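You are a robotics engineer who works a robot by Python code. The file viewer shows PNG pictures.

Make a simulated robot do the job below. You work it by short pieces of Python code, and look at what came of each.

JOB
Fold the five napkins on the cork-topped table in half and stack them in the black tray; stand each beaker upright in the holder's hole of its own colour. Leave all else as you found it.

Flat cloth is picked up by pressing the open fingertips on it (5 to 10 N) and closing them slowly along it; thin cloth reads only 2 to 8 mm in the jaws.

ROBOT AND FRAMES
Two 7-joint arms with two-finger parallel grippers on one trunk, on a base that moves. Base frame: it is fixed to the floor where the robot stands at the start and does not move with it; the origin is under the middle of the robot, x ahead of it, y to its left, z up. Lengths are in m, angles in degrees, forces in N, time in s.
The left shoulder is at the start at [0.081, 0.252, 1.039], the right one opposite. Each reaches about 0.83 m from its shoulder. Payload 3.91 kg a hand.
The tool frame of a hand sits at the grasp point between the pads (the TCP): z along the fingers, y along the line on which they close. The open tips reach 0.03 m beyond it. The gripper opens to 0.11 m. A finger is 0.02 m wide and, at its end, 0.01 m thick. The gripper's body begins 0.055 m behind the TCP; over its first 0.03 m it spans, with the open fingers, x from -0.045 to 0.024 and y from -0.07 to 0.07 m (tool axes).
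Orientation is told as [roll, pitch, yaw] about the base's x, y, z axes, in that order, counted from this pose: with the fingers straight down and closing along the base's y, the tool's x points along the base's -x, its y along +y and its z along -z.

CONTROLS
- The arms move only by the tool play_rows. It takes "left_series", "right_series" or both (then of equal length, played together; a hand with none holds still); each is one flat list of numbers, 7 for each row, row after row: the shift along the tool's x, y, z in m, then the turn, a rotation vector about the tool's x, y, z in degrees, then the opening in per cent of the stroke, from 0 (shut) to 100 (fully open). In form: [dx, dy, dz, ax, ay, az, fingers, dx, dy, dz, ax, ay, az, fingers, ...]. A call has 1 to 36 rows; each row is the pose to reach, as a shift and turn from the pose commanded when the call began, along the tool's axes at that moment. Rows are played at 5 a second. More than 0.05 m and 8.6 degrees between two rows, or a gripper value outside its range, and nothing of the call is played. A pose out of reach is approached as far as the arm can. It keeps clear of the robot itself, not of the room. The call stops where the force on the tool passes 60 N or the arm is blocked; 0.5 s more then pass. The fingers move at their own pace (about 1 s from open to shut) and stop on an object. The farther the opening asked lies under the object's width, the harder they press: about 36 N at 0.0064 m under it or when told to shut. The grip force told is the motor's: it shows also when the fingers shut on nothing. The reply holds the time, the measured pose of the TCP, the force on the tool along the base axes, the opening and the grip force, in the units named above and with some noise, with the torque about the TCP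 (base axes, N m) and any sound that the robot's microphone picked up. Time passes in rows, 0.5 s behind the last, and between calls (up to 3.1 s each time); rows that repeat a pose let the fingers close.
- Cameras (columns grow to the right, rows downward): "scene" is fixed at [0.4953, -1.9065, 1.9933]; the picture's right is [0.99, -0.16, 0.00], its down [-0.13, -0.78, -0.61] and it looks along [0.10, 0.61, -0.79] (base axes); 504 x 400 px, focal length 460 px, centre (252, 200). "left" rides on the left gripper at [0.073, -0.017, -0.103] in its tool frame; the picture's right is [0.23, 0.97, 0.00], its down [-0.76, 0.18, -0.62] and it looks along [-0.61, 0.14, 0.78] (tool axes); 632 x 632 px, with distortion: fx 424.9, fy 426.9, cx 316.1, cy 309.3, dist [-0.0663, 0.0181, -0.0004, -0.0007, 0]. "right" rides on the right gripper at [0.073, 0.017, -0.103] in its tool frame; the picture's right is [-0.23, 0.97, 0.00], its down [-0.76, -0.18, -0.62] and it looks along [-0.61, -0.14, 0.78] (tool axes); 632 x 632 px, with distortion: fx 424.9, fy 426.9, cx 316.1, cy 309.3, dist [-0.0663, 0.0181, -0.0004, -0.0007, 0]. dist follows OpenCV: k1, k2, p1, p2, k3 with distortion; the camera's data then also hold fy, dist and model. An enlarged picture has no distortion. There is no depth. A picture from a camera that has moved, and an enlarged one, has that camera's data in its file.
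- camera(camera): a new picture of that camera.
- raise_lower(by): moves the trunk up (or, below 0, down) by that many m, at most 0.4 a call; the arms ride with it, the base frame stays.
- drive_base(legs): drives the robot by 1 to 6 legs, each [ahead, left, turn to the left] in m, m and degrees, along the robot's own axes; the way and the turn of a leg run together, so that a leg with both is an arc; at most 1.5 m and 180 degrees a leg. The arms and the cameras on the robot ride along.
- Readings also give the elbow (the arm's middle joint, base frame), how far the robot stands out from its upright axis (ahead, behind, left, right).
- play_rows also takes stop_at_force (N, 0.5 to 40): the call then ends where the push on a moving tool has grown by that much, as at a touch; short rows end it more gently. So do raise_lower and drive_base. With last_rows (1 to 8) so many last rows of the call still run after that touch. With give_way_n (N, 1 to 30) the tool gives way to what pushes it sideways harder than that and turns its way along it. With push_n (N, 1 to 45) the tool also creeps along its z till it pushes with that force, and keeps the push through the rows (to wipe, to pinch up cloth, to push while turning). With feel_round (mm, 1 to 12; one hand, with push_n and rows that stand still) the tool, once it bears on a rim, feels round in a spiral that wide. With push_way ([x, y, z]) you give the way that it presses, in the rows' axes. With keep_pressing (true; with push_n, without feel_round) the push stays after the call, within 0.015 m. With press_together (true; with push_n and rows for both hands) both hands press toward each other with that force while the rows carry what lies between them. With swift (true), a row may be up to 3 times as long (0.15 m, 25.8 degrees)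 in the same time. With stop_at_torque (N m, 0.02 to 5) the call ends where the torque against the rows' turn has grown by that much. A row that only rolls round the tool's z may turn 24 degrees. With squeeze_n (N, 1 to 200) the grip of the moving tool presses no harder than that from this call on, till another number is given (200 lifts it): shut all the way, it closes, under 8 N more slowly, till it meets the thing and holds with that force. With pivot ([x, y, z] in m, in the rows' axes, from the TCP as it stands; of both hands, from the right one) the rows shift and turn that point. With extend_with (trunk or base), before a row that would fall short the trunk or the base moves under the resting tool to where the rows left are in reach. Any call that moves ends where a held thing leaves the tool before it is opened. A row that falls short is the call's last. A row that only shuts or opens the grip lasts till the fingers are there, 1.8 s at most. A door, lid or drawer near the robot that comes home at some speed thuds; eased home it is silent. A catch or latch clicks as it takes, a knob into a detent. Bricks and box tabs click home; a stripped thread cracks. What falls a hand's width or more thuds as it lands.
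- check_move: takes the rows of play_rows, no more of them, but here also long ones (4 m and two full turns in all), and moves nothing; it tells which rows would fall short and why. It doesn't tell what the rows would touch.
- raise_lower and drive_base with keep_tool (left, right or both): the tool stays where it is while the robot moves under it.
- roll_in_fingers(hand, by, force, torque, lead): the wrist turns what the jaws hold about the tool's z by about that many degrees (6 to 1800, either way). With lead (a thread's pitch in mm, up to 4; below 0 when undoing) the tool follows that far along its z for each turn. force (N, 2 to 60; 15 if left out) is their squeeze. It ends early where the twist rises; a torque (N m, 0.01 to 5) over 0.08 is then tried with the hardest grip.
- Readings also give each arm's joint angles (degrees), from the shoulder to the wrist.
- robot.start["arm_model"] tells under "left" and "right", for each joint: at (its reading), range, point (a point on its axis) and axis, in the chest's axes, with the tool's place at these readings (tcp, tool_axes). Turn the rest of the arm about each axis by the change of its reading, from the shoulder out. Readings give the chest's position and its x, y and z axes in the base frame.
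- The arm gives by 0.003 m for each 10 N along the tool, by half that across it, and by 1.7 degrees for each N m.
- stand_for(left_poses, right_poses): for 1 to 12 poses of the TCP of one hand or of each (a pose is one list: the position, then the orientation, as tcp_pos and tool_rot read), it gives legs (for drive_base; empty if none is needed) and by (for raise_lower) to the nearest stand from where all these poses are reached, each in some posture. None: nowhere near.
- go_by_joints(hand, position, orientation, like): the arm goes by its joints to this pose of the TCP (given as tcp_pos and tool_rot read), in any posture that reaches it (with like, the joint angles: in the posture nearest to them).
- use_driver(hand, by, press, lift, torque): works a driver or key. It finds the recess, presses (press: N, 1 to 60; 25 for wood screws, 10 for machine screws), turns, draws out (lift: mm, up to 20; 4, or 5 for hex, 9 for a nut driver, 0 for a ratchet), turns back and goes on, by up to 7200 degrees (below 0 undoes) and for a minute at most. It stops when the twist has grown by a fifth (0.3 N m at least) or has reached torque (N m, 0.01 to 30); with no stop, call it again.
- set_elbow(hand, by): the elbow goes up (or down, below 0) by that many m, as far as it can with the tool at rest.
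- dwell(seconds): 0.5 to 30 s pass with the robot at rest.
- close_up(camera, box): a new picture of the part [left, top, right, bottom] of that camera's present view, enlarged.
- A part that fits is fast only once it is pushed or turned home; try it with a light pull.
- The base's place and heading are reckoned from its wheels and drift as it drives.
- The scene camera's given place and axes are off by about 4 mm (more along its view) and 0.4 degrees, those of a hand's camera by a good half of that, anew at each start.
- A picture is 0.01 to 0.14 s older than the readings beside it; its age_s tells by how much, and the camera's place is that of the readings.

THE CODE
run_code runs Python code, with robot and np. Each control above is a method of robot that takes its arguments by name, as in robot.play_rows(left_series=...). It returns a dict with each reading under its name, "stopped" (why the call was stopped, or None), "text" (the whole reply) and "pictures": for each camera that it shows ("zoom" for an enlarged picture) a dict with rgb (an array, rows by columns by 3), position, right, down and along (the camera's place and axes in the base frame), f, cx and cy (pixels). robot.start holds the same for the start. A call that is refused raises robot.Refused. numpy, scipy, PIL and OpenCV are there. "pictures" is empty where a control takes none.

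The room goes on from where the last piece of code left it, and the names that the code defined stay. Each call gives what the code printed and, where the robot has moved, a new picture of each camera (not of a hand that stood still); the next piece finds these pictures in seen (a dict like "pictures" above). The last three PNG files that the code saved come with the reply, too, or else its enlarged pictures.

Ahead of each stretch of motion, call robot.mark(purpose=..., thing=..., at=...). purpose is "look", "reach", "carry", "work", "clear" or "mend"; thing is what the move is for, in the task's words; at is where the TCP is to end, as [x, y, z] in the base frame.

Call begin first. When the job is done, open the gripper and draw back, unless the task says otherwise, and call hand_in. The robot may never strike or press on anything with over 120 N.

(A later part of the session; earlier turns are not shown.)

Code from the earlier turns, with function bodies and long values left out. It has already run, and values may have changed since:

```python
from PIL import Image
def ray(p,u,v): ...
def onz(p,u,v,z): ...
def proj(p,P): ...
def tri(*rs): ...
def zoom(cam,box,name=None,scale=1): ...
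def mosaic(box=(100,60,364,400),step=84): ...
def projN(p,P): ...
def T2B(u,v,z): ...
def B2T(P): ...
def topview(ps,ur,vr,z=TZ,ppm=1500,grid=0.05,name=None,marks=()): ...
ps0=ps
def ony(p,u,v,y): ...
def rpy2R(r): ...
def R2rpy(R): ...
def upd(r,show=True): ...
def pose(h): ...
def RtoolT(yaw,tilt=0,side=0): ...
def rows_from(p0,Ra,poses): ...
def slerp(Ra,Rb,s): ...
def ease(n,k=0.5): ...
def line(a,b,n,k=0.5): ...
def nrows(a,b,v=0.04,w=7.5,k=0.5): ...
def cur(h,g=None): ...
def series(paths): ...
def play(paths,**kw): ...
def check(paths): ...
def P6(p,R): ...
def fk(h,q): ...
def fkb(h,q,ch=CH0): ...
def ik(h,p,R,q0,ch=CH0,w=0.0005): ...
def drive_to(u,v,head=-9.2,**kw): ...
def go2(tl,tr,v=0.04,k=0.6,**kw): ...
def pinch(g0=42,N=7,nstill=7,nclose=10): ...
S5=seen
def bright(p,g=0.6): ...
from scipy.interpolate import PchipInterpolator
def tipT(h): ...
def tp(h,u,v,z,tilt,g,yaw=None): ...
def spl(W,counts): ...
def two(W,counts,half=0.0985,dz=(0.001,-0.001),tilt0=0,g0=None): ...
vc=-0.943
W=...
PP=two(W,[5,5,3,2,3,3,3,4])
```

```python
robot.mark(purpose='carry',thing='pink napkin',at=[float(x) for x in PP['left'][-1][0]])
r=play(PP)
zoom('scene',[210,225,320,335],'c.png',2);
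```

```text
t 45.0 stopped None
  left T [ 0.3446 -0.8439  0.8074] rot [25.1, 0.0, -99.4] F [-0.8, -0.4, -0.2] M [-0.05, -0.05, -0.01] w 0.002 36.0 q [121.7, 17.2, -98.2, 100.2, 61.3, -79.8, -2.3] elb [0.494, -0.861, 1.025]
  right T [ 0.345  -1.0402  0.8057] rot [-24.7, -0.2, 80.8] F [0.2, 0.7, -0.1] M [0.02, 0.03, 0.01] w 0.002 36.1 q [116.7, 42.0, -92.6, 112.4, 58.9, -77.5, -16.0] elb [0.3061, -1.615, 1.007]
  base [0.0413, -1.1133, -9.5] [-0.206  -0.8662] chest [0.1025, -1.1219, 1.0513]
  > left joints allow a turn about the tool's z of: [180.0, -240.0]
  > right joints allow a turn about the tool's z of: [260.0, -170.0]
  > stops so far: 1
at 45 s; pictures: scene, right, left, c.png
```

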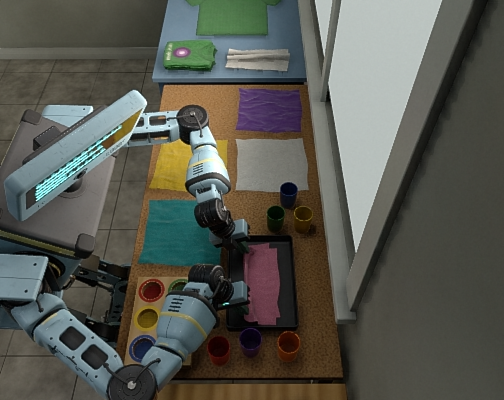

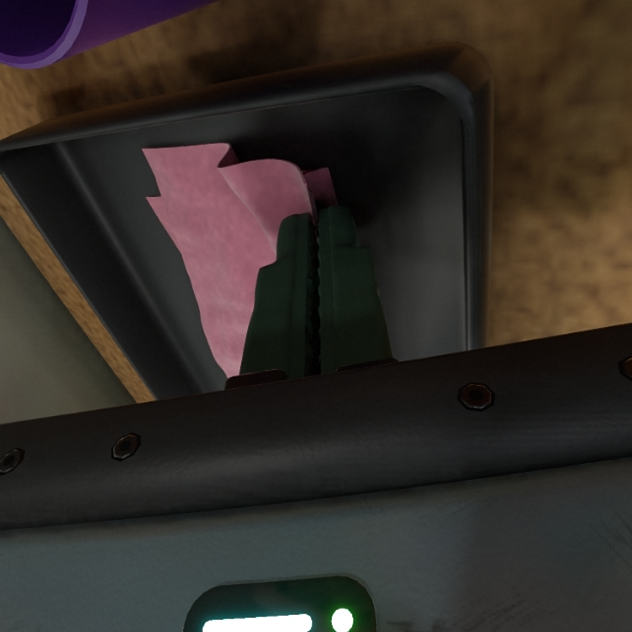

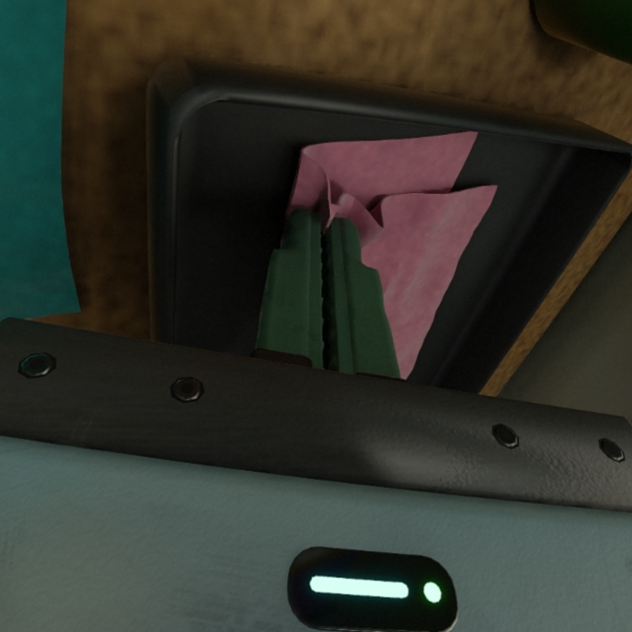

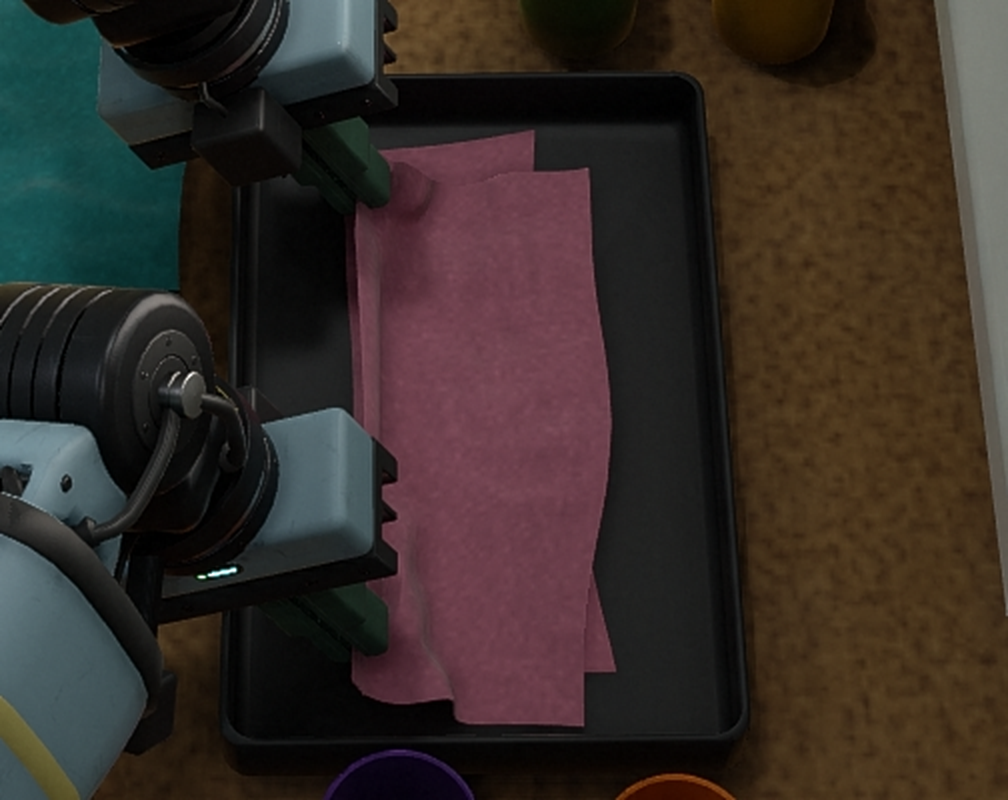

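```python
robot.mark(purpose='clear',thing='pink napkin',at=[float(x) for x in T2B(0.325,-0.8445,0.865)])
W=[[0.355,vc,0.779,24,18],[0.352,vc,0.788,22,24],[0.338,vc,0.835,15,30]]
r=play(two(W,[3,2,4],tilt0=25,g0=0))
robot.mark(purpose='reach',thing='teal napkin',at=[float(x) for x in T2B(0.152,-0.655,0.92)])
W=[[0.27,-0.87,0.88,8,36],[0.152,-0.754,0.89,0,42]]
r=play(two(W,[4,6],tilt0=15,g0=30))
zoom('scene',[210,225,320,335],'c.png',2);
```

```text
t 47.3 stopped None
  left T [ 0.3304 -0.8447  0.8657] rot [15.0, 0.1, -99.1] F [-0.1, 0.2, -0.4] M [-0.02, -0.02, -0.01] w 0.0319 0.1 q [125.9, 16.9, -91.1, 97.2, 77.3, -87.1, -8.9] elb [0.4939, -0.8633, 1.0509]
  right T [ 0.3297 -1.0412  0.8633] rot [-15.3, 0.2, 80.9] F [0.2, 0.3, -0.3] M [-0.04, 0.01, -0.02] w 0.0319 0.1 q [123.8, 41.4, -88.9, 110.4, 76.2, -85.7, -21.0] elb [0.3113, -1.613, 1.0401]
  base [0.0413, -1.1133, -9.5] [-0.206  -0.8662] chest [0.1027, -1.1219, 1.0497]
  > left joints allow a turn about the tool's z of: [160.0, -190.0]
  > right joints allow a turn about the tool's z of: [200.0, -150.0]
  > stops so far: 1
t 49.8 stopped None
  left T [ 0.1527 -0.6559  0.92  ] rot [0.0, -0.4, -99.1] F [0.1, -0.2, -0.5] M [0.03, 0.01, 0.0] w 0.0448 0.1 q [131.1, 55.8, -82.5, 137.3, 103.0, -95.7, -7.2] elb [0.4101, -0.656, 1.0711]
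  right T [ 0.1531 -0.8534  0.918 ] rot [-0.1, 0.2, 80.6] F [0.1, 0.2, -0.1] M [-0.03, 0.01, 0.01] w 0.0459 0.1 q [129.3, 11.4, -82.7, 115.6, 98.7, -95.4, 14.8] elb [0.3972, -1.4641, 1.0762]
  base [0.0414, -1.1134, -9.5] [-0.2059 -0.8663] chest [0.1027, -1.1223, 1.0504]
  > left joints allow a turn about the tool's z of: [160.0, -180.0]
  > right joints allow a turn about the tool's z of: [160.0, -180.0]
  > stops so far: 1
at 50 s; pictures: scene, right, left, c.png
```

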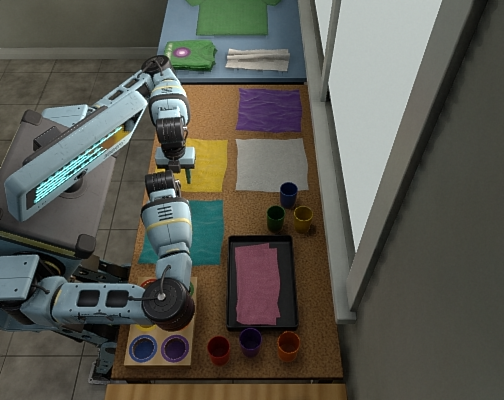

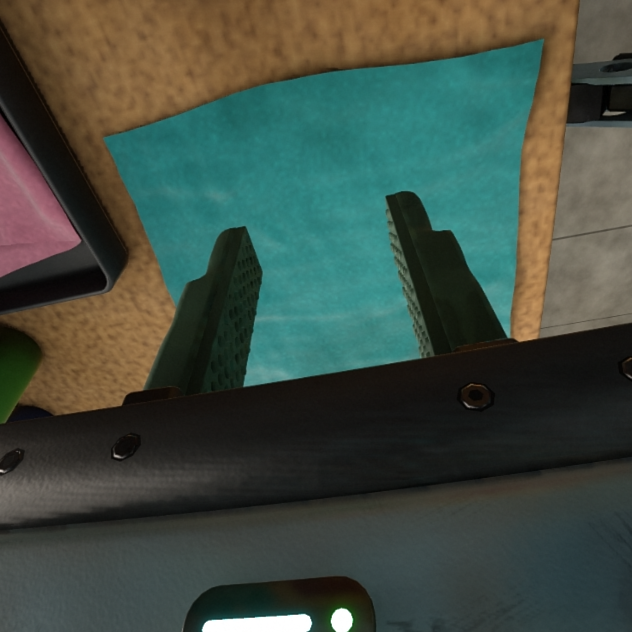

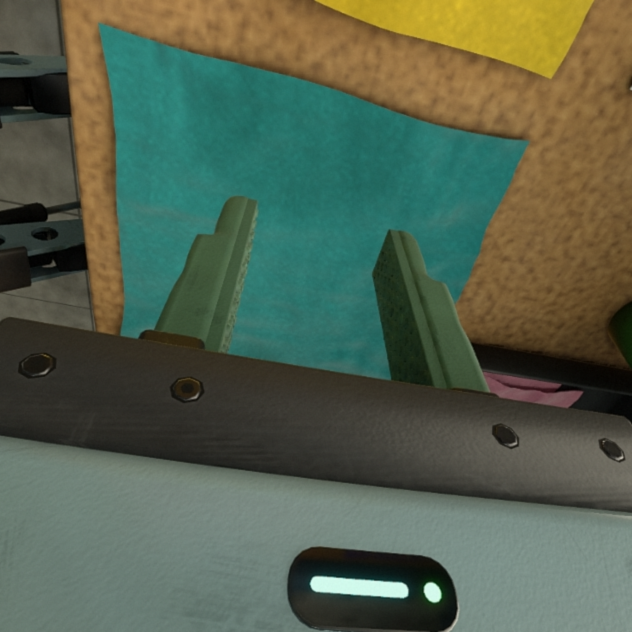

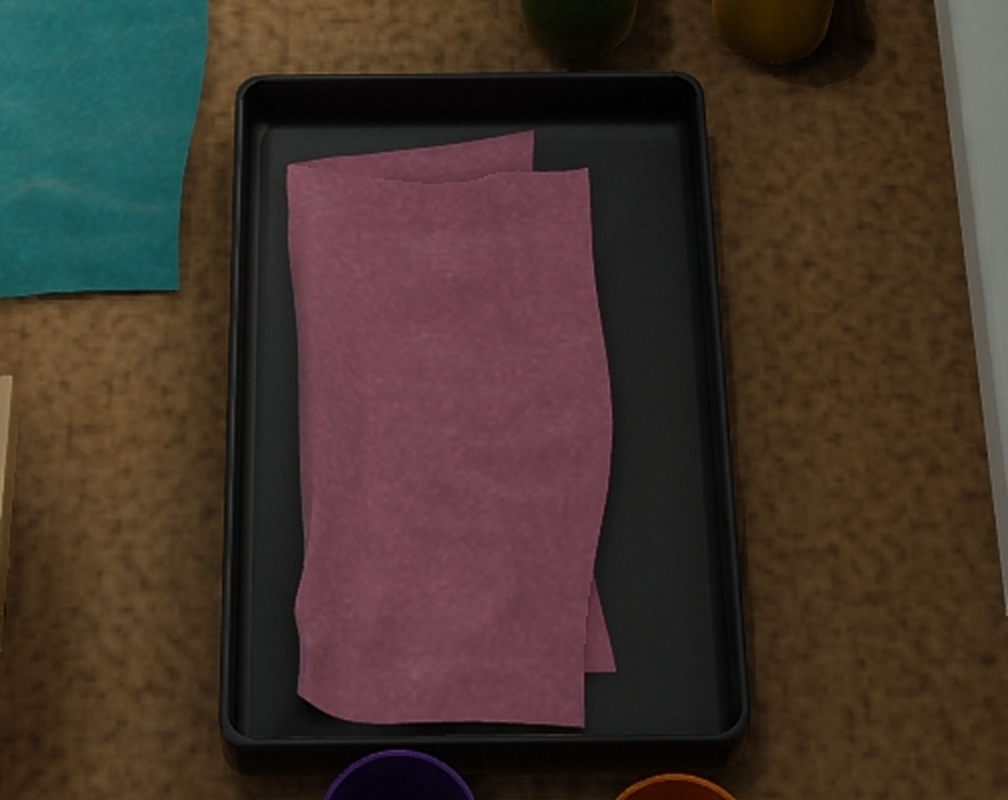

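```python
S6=seen
def trayview(name,z=0.768,g=0.7):
    ps=[robot.close_up(camera='scene',box=b)['pictures']['zoom'] for b in ([220,228,308,298],[220,268,308,338])]
    topview([bright(p,g) for p in ps],(0.28,0.52),(-1.10,-0.76),z=z,ppm=2800,grid=0.02,name=name); return ps
pt=trayview('c.png')
zz=zoom('scene',[210,225,320,335])
for n_,uv in dict(Lt=(589,168),Lb=(534,130),Lf=(288,166),Rt=(585,726),Rb=(616,671),Rf=(298,692)).items(): print(n_,B2T(onz(zz,uv[0]/2,uv[1]/2,0.767)))
topview([S6['left']],(-0.03,0.33),(-0.91,-0.58),z=0.764,ppm=2000,name='a.png')
topview([S6['right']],(-0.03,0.43),(-0.93,-0.60),z=0.764,ppm=2000,name='b.png');
```

```text
Lt [ 0.4474 -0.8119  0.767 ]
Lb [ 0.4242 -0.7926  0.767 ]
Lf [ 0.318  -0.8107  0.767 ]
Rt [ 0.4372 -1.0628  0.767 ]
Rb [ 0.45   -1.0405  0.767 ]
Rf [ 0.3268 -1.0489  0.767 ]
at 50 s; pictures: c.png, a.png, b.png
```

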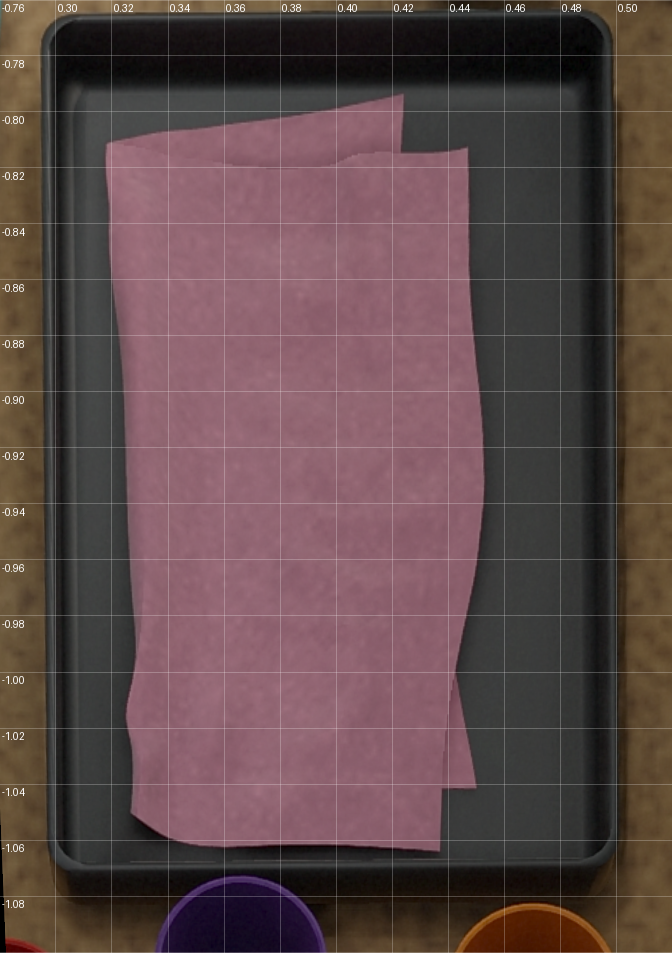

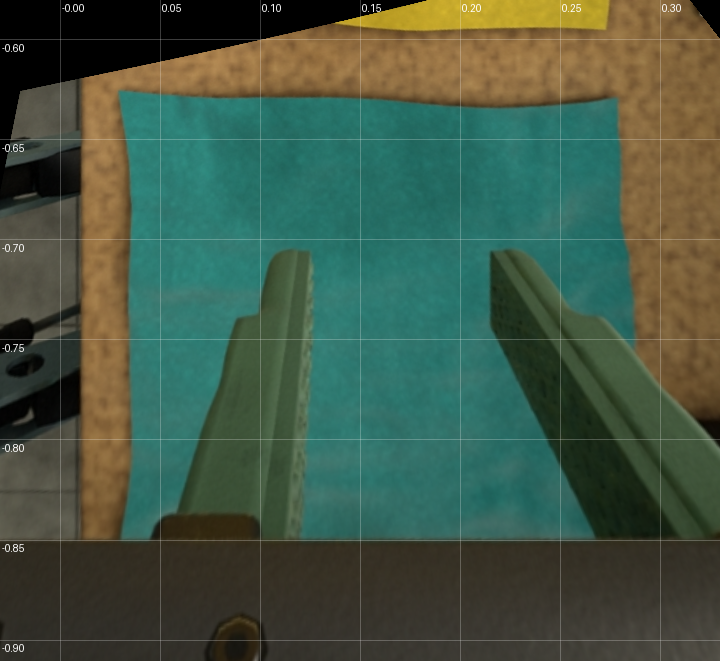

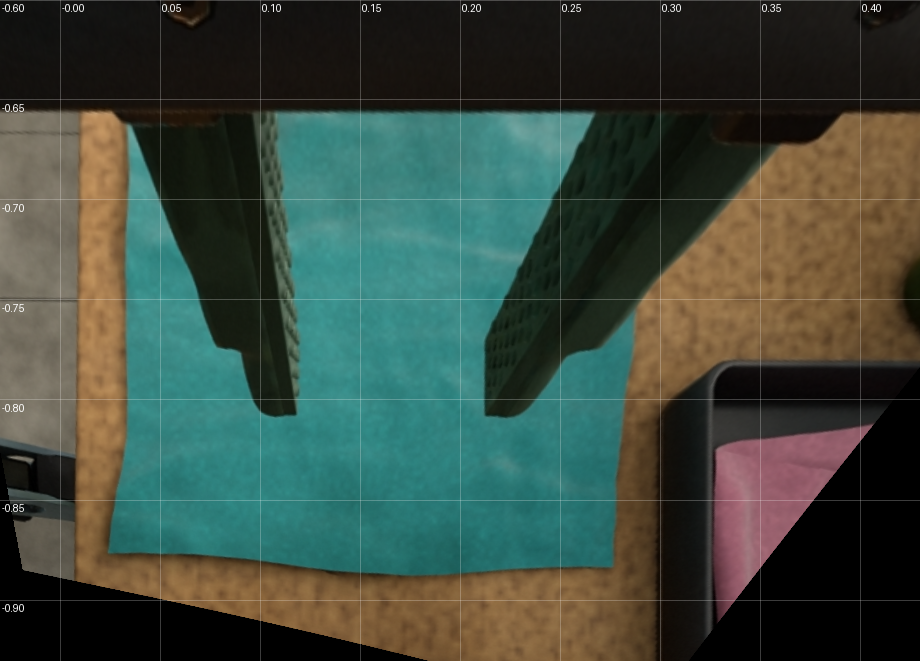

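```python
al,ar=cur('left'),cur('right')
tl=tp('left',0.450,-0.855,0.835,0,28,yaw=0); tr=tp('right',0.417,-1.068,0.835,0,28)
def arcline(a,b,n,lift=0.0,k=0.6):
    out=[]
    for s in ease(n,k):
        p=a[0]+(b[0]-a[0])*s; p[2]=a[0][2]+(b[0][2]-a[0][2])*s**3+lift*4*s*(1-s)
        out.append((p,slerp(a[1],b[1],s),a[2]+(b[2]-a[2])*s))
    return out
n=max(nrows(al,tl,k=0.6),nrows(ar,tr,k=0.6)); print(n)
PP={'left':arcline(al,tl,n),'right':arcline(ar,tr,n)}
c=check({'left':PP['left']+[tp('left',0.452,-0.855,0.765,0,28,yaw=0)],'right':PP['right']+[tp('right',0.417,-1.070,0.765,0,28)]})
```

```text
16
every row is in reach
at 50 s; pictures: scene
```

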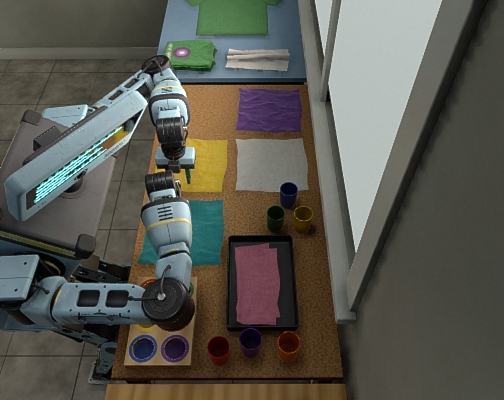

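```python
robot.mark(purpose='mend',thing='pink napkin',at=[float(x) for x in tl[0]])
r=play(PP)
```

```text
t 53.5 stopped None
  left T [ 0.4487 -0.8537  0.8644] rot [0.1, 0.2, -9.3] F [-0.1, 0.0, -0.4] M [0.01, -0.01, 0.0] w 0.0319 0.1 q [125.4, -4.0, -91.4, 38.3, 92.5, -90.8, 42.5] elb [0.477, -0.9831, 1.0499]
  right T [ 0.4168 -1.0668  0.8642] rot [0.3, 0.0, 80.7] F [0.0, 0.2, 0.1] M [-0.02, 0.0, 0.01] w 0.031 0.0 q [122.7, 29.5, -86.0, 73.4, 88.5, -93.5, -46.4] elb [0.355, -1.5589, 1.0379]
  base [0.0413, -1.1133, -9.5] [-0.206  -0.8662] chest [0.1022, -1.1218, 1.0512]
  > left joints allow a turn about the tool's z of: [210.0, -130.0]
  > right joints allow a turn about the tool's z of: [220.0, -120.0]
  > stops so far: 1
at 54 s; pictures: scene, right, left
```

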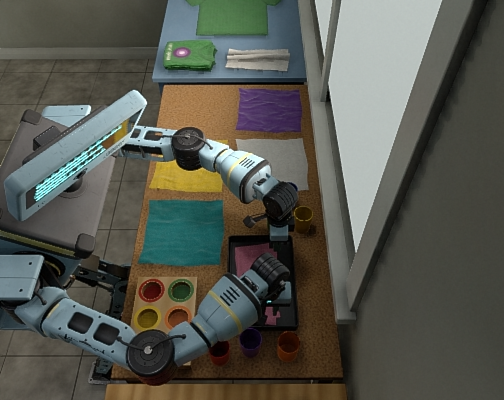

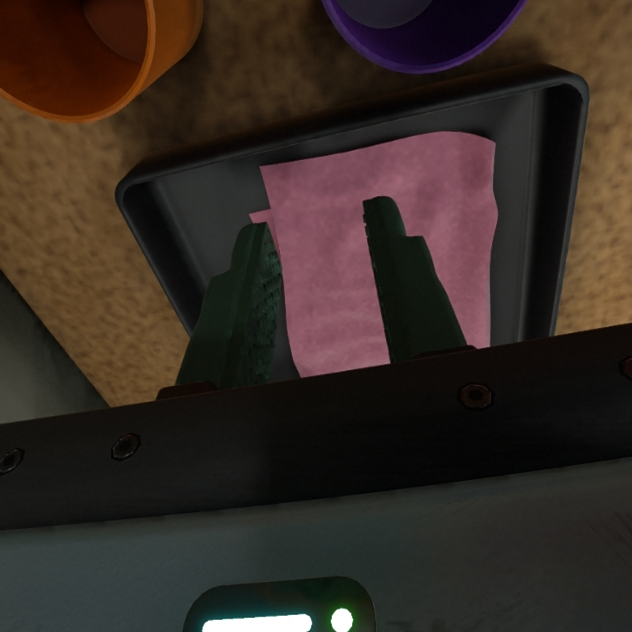

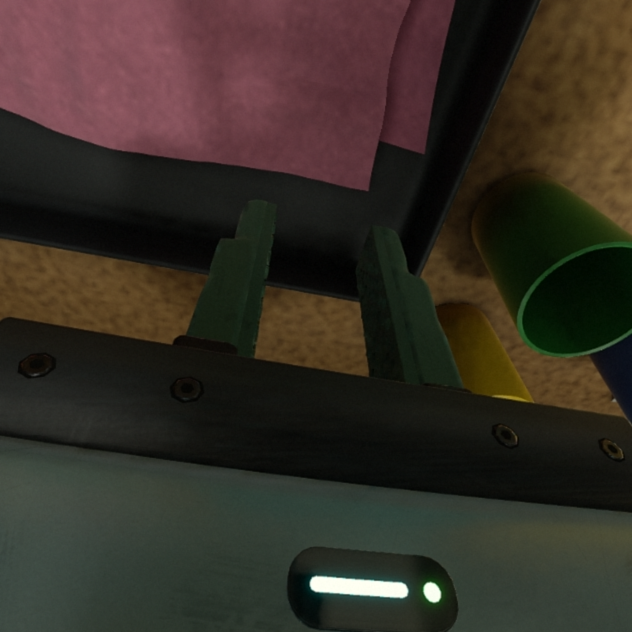

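```python
S7=seen
topview([bright(S7['left'])],(0.33,0.53),(-0.96,-0.77),z=0.767,ppm=4000,grid=0.01,name='a.png')
topview([bright(S7['right'])],(0.31,0.51),(-1.12,-0.95),z=0.767,ppm=4000,grid=0.01,name='b.png');
```

```text
at 54 s; pictures: a.png, b.png
```

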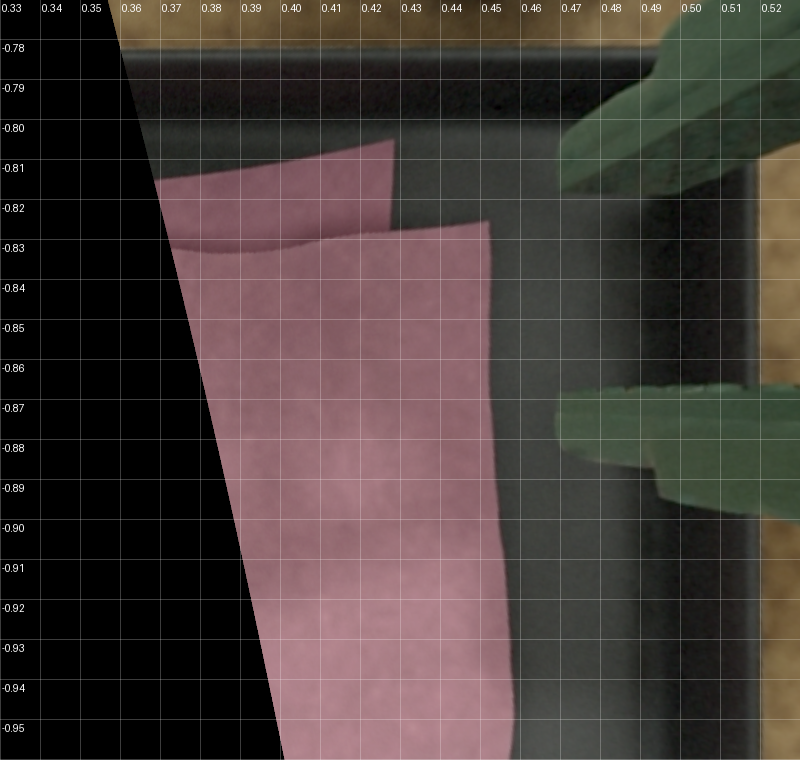

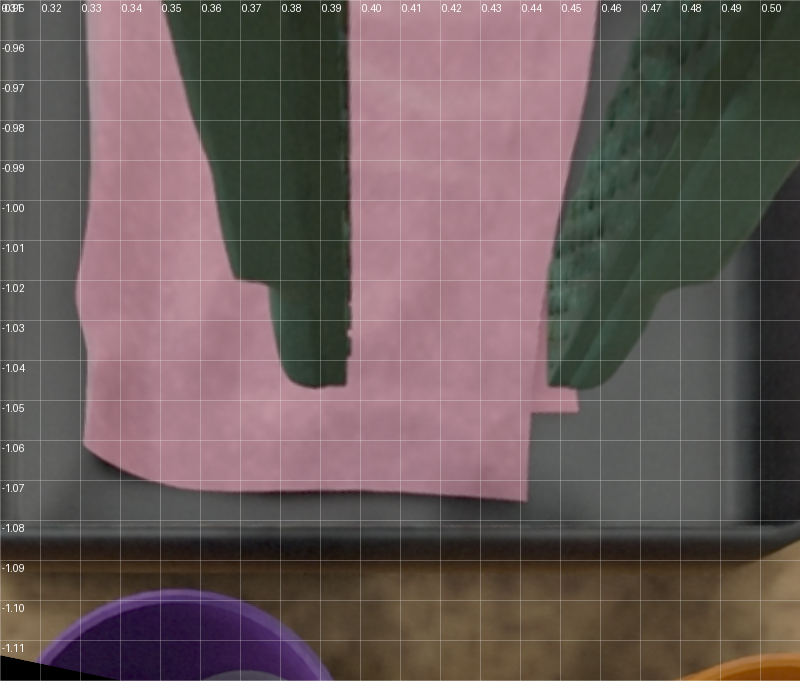

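```python
tl=tp('left',0.447,-0.854,0.772,0,28,yaw=0); tr=tp('right',0.4165,-1.071,0.771,0,28)
robot.mark(purpose='mend',thing='pink napkin',at=[float(x) for x in tl[0]])
r=go2(tl,tr,v=0.018)
r=pinch(g0=28,N=7,nstill=6,nclose=7)
```

```text
t 54.9 stopped None
  left T [ 0.4481 -0.8547  0.802 ] rot [0.1, -0.1, -9.1] F [-0.2, 0.0, -0.7] M [0.0, -0.02, 0.0] w 0.0319 0.0 q [119.5, -4.1, -92.2, 38.3, 88.8, -85.7, 42.9] elb [0.4761, -0.984, 1.016]
  right T [ 0.417  -1.0701  0.8007] rot [-0.2, 0.0, 81.2] F [0.2, 0.1, -0.1] M [-0.01, 0.02, 0.01] w 0.031 0.0 q [116.7, 29.8, -87.0, 73.4, 84.3, -87.7, -47.3] elb [0.3521, -1.5609, 1.0049]
  base [0.0413, -1.1133, -9.5] [-0.206  -0.8662] chest [0.1024, -1.1221, 1.0512]
  > left joints allow a turn about the tool's z of: [210.0, -130.0]
  > right joints allow a turn about the tool's z of: [220.0, -120.0]
  > stops so far: 1
t 59.3 stopped None
  left T [ 0.4471 -0.8555  0.796 ] rot [-0.2, 0.0, -9.3] F [-0.7, -1.1, 6.9] M [0.01, 0.08, 0.0] w 0.002 36.1 q [118.7, -4.5, -91.8, 37.3, 88.4, -85.2, 42.2] elb [0.475, -0.9859, 1.011]
  right T [ 0.4164 -1.0694  0.7919] rot [-0.4, -0.4, 81.1] F [0.5, 0.9, 7.7] M [0.07, 0.07, 0.01] w 0.0016 35.7 q [115.5, 29.7, -86.7, 73.0, 83.6, -86.8, -47.4] elb [0.351, -1.5599, 0.9988]
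  base [0.0413, -1.1133, -9.5] [-0.206  -0.8662] chest [0.1013, -1.1216, 1.051]
  > left joints allow a turn about the tool's z of: [210.0, -130.0]
  > right joints allow a turn about the tool's z of: [220.0, -120.0]
  > stops so far: 1
at 59 s; pictures: scene, right, left
```

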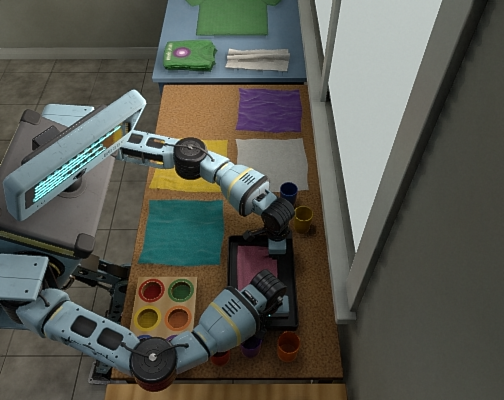

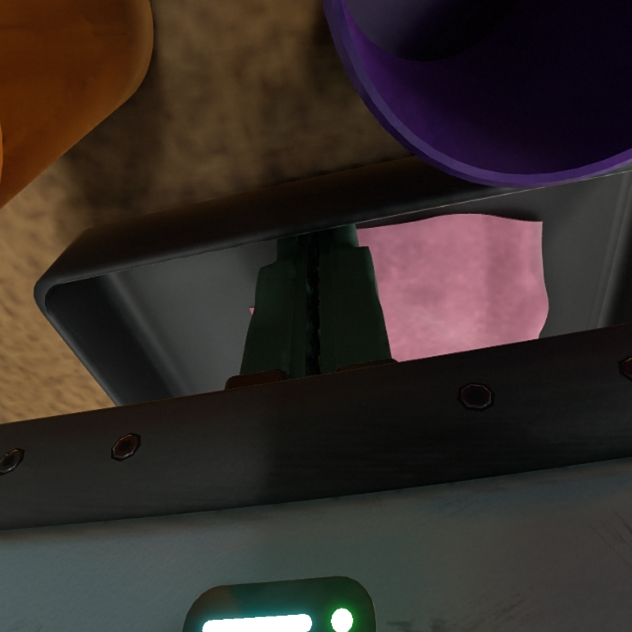

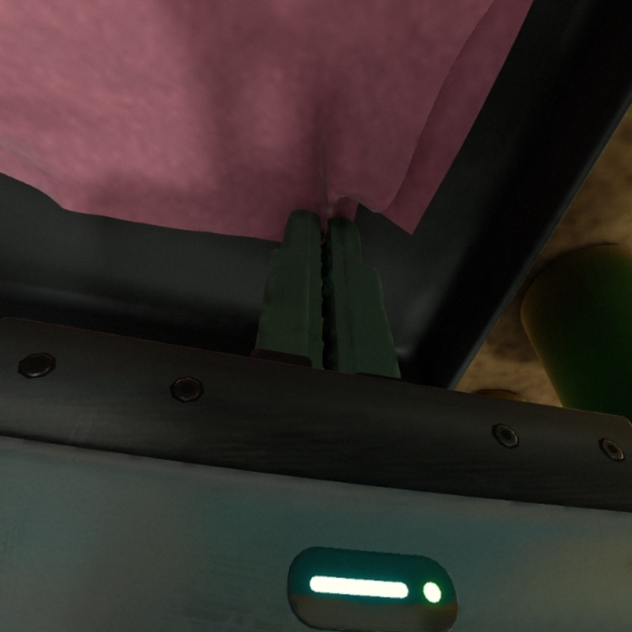

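```python
S8=seen
topview([bright(S8['left'])],(0.33,0.53),(-0.96,-0.77),z=0.767,ppm=4000,grid=0.01,name='a.png')
topview([bright(S8['right'])],(0.31,0.51),(-1.12,-0.95),z=0.767,ppm=4000,grid=0.01,name='b.png');
pt=trayview('c.png')
```

```text
at 59 s; pictures: a.png, b.png, c.png
```

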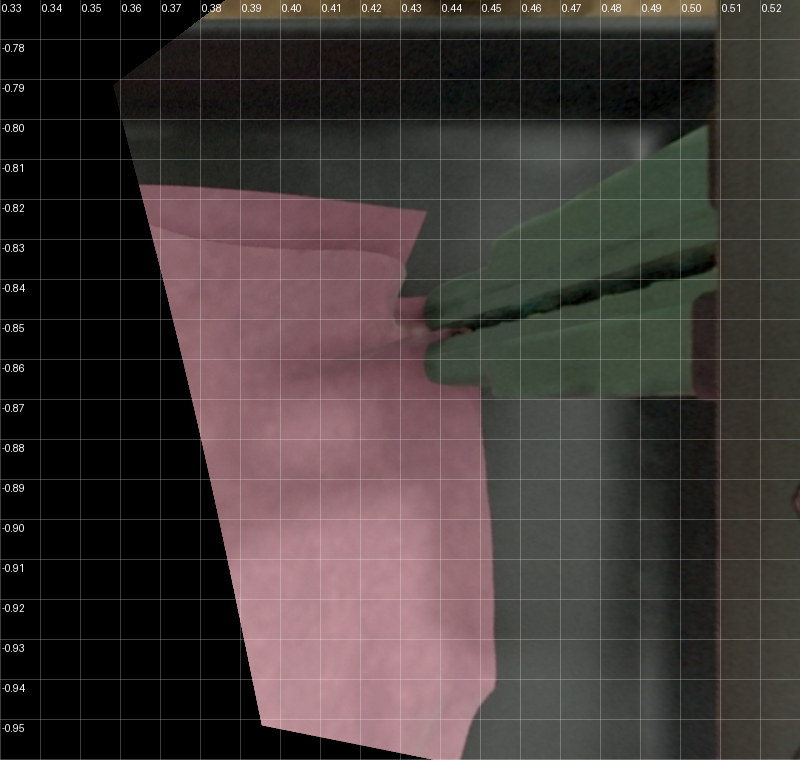

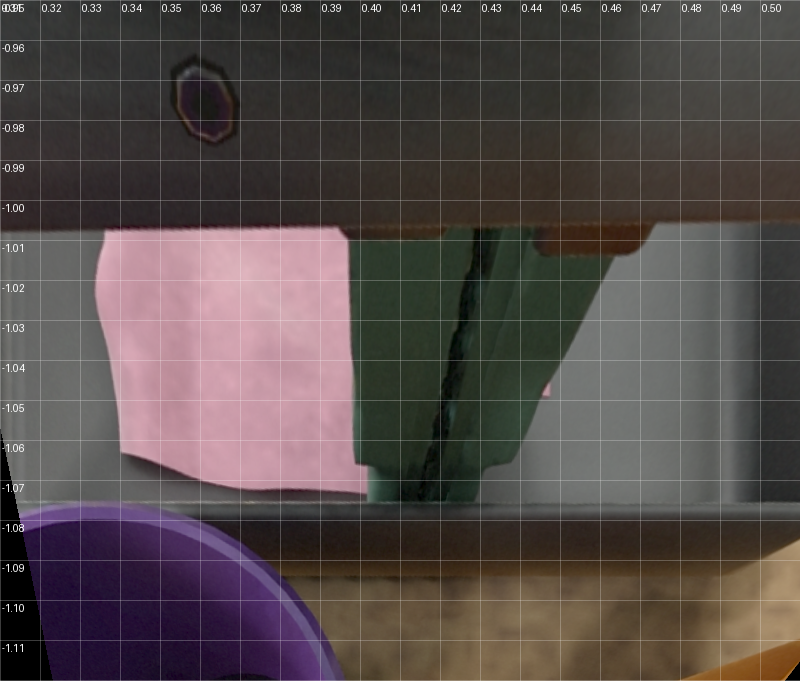

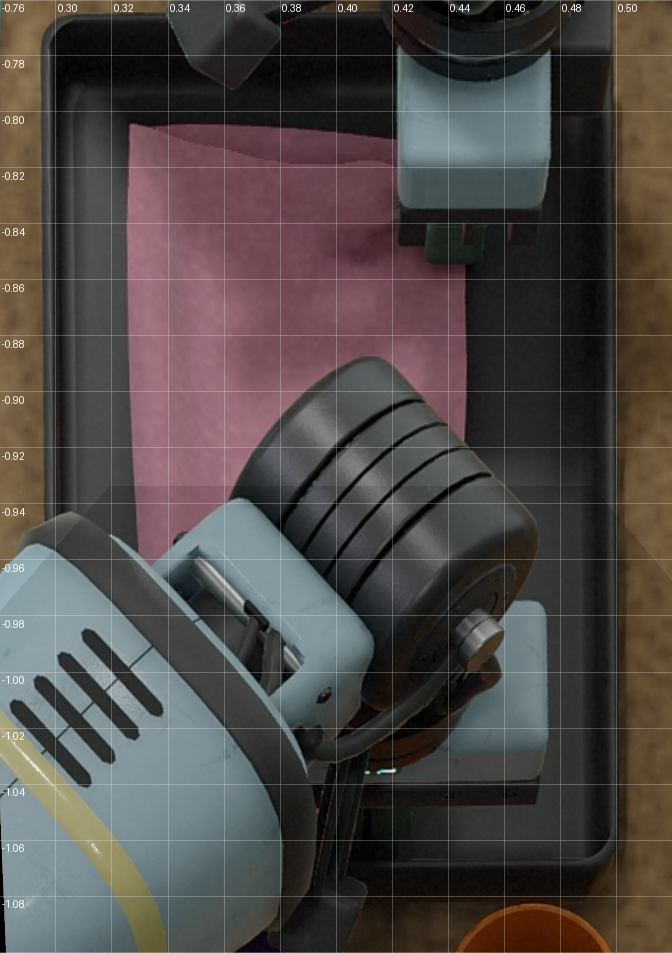

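```python
tl=tp('left',0.432,-0.848,0.808,0,0,yaw=0); tr=tp('right',0.408,-1.061,0.803,0,0)
robot.mark(purpose='mend',thing='pink napkin',at=[float(x) for x in tl[0]])
r=go2(tl,tr,v=0.012)
```

```text
t 60.8 stopped None
  left T [ 0.433  -0.8476  0.8339] rot [0.3, 0.0, -9.2] F [-0.5, -1.2, -0.4] M [-0.04, -0.03, 0.01] w 0.0018 35.8 q [121.9, 1.2, -90.0, 49.4, 88.5, -89.1, 48.6] elb [0.4848, -0.9541, 1.031]
  right T [ 0.4082 -1.062   0.8287] rot [0.2, 0.2, 80.6] F [0.4, 1.3, -0.3] M [0.02, 0.0, 0.01] w 0.0016 36.3 q [118.3, 30.1, -85.0, 76.1, 85.0, -91.5, -44.3] elb [0.352, -1.562, 1.0149]
  base [0.0413, -1.1133, -9.5] [-0.206  -0.8662] chest [0.1025, -1.1219, 1.0511]
  > left joints allow a turn about the tool's z of: [220.0, -120.0]
  > right joints allow a turn about the tool's z of: [220.0, -120.0]
  > stops so far: 1
at 61 s; pictures: scene, right, left
```

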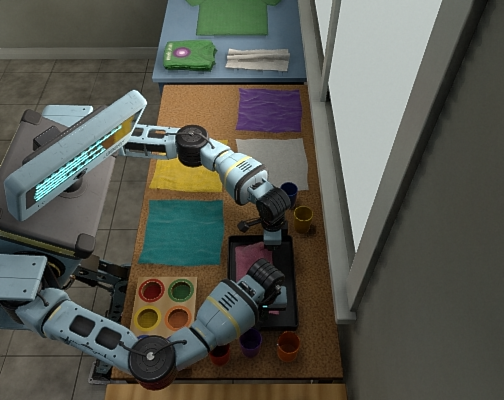

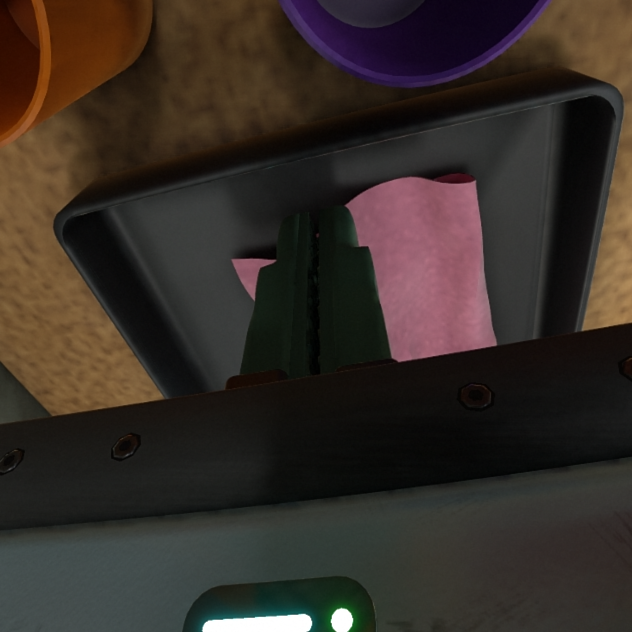

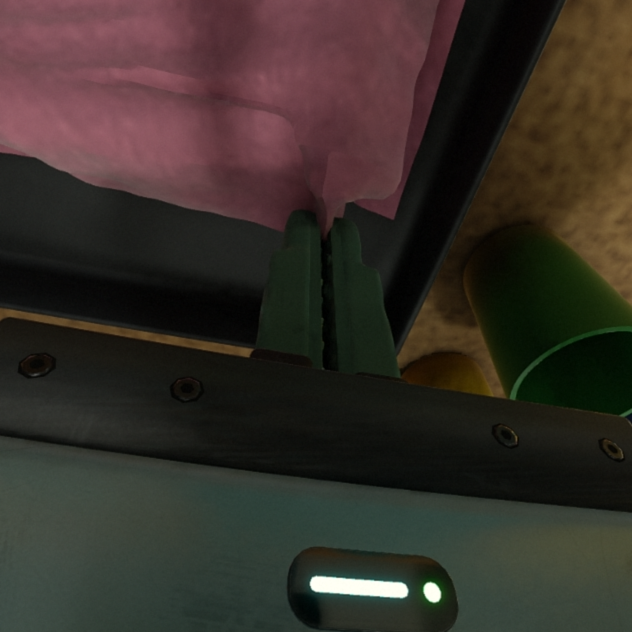

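```python
S9=seen
print('left exp',proj(S9['left'],onz(S8['left'],413,235,0.767)),'obs (395,219)')
print('right exp',proj(S9['right'],onz(S8['right'],249,310,0.765)),'obs (232,260)')
zoom('scene',[220,228,308,298],'a.png',2)
zoom('scene',[220,268,308,338],'b.png',2)
p=zoom('left',[260,120,460,320]); Image.fromarray(bright(p)['rgb']).save('c.png')
```

```text
left exp [367.3688 217.2676] obs (395,219)
right exp [236.2677 252.2099] obs (232,260)
at 61 s; pictures: a.png, b.png, c.png
```

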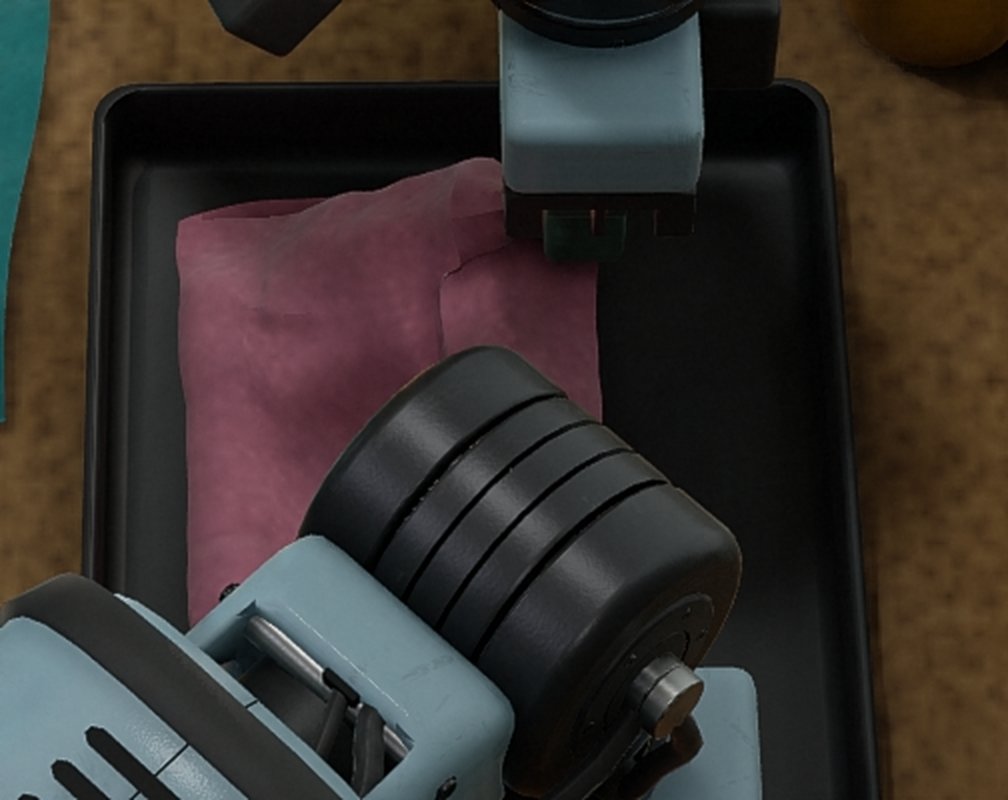

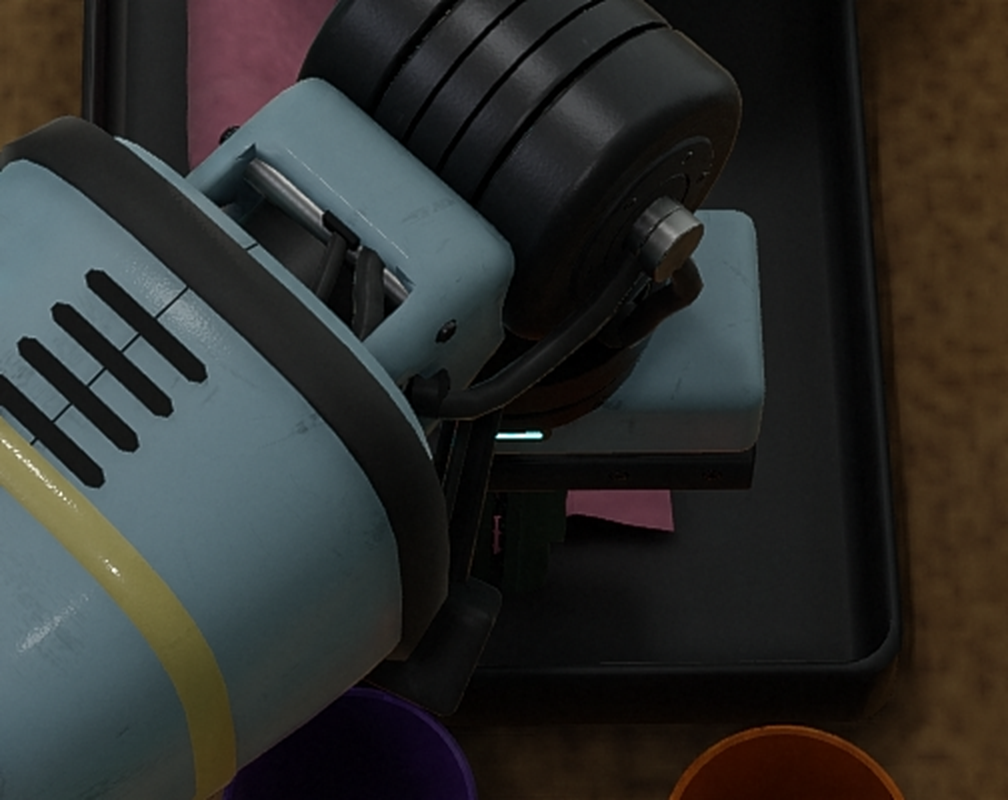

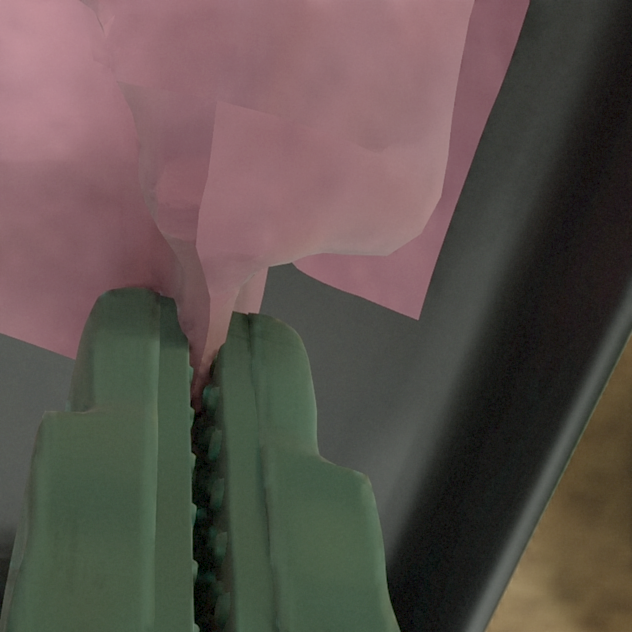

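```python
print(B2T(onz(S9['left'],395,219,0.767)),B2T(onz(S9['right'],232,260,0.765)))
topview([bright(S9['left'])],(0.33,0.53),(-0.96,-0.77),z=0.767,ppm=4000,grid=0.01,name='a.png')
topview([bright(S9['right'])],(0.31,0.51),(-1.12,-0.95),z=0.767,ppm=4000,grid=0.01,name='b.png');
```

```text
[ 0.4345 -0.8103  0.767 ] [ 0.4518 -1.0432  0.765 ]
at 61 s; pictures: a.png, b.png
```

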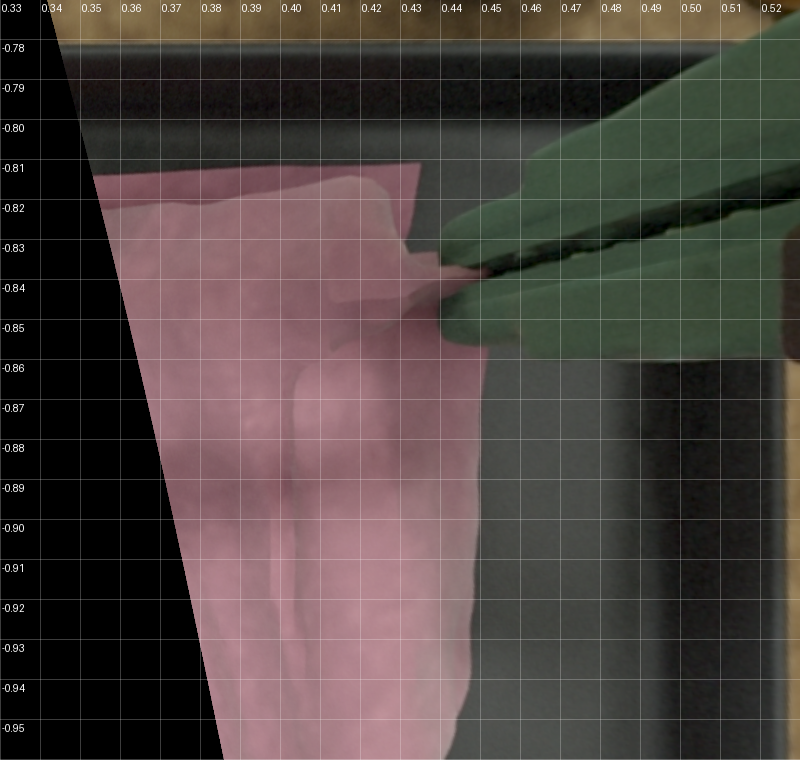

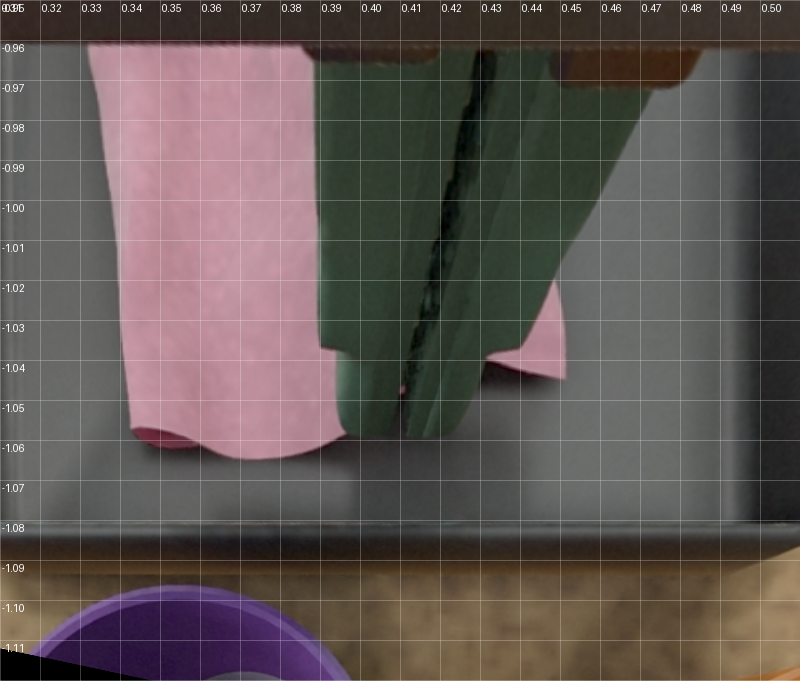

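```python
zb=zoom('scene',[220,268,308,338])
off=T2B(0.005,-0.012,0)-T2B(0,0,0)
o,d=ray(zb,674/2,531/2)
P,e=tri((o+off,d),ray(S9['right'],232,260)); print(B2T(P),e)
p=zoom('right',[200,150,500,330]); Image.fromarray(bright(p)['rgb']).resize((1200,int(1200*p['rgb'].shape[0]/p['rgb'].shape[1])),Image.LANCZOS).save('c.png')
p=zoom('scene',[250,295,290,327]); Image.fromarray(bright(p,0.5)['rgb']).resize((1008,800),Image.LANCZOS).save('b.png')
```

```text
[ 0.451  -1.0443  0.7673] [8.123087239230436e-05, 8.123087239229453e-05]
at 61 s; pictures: c.png, b.png
```

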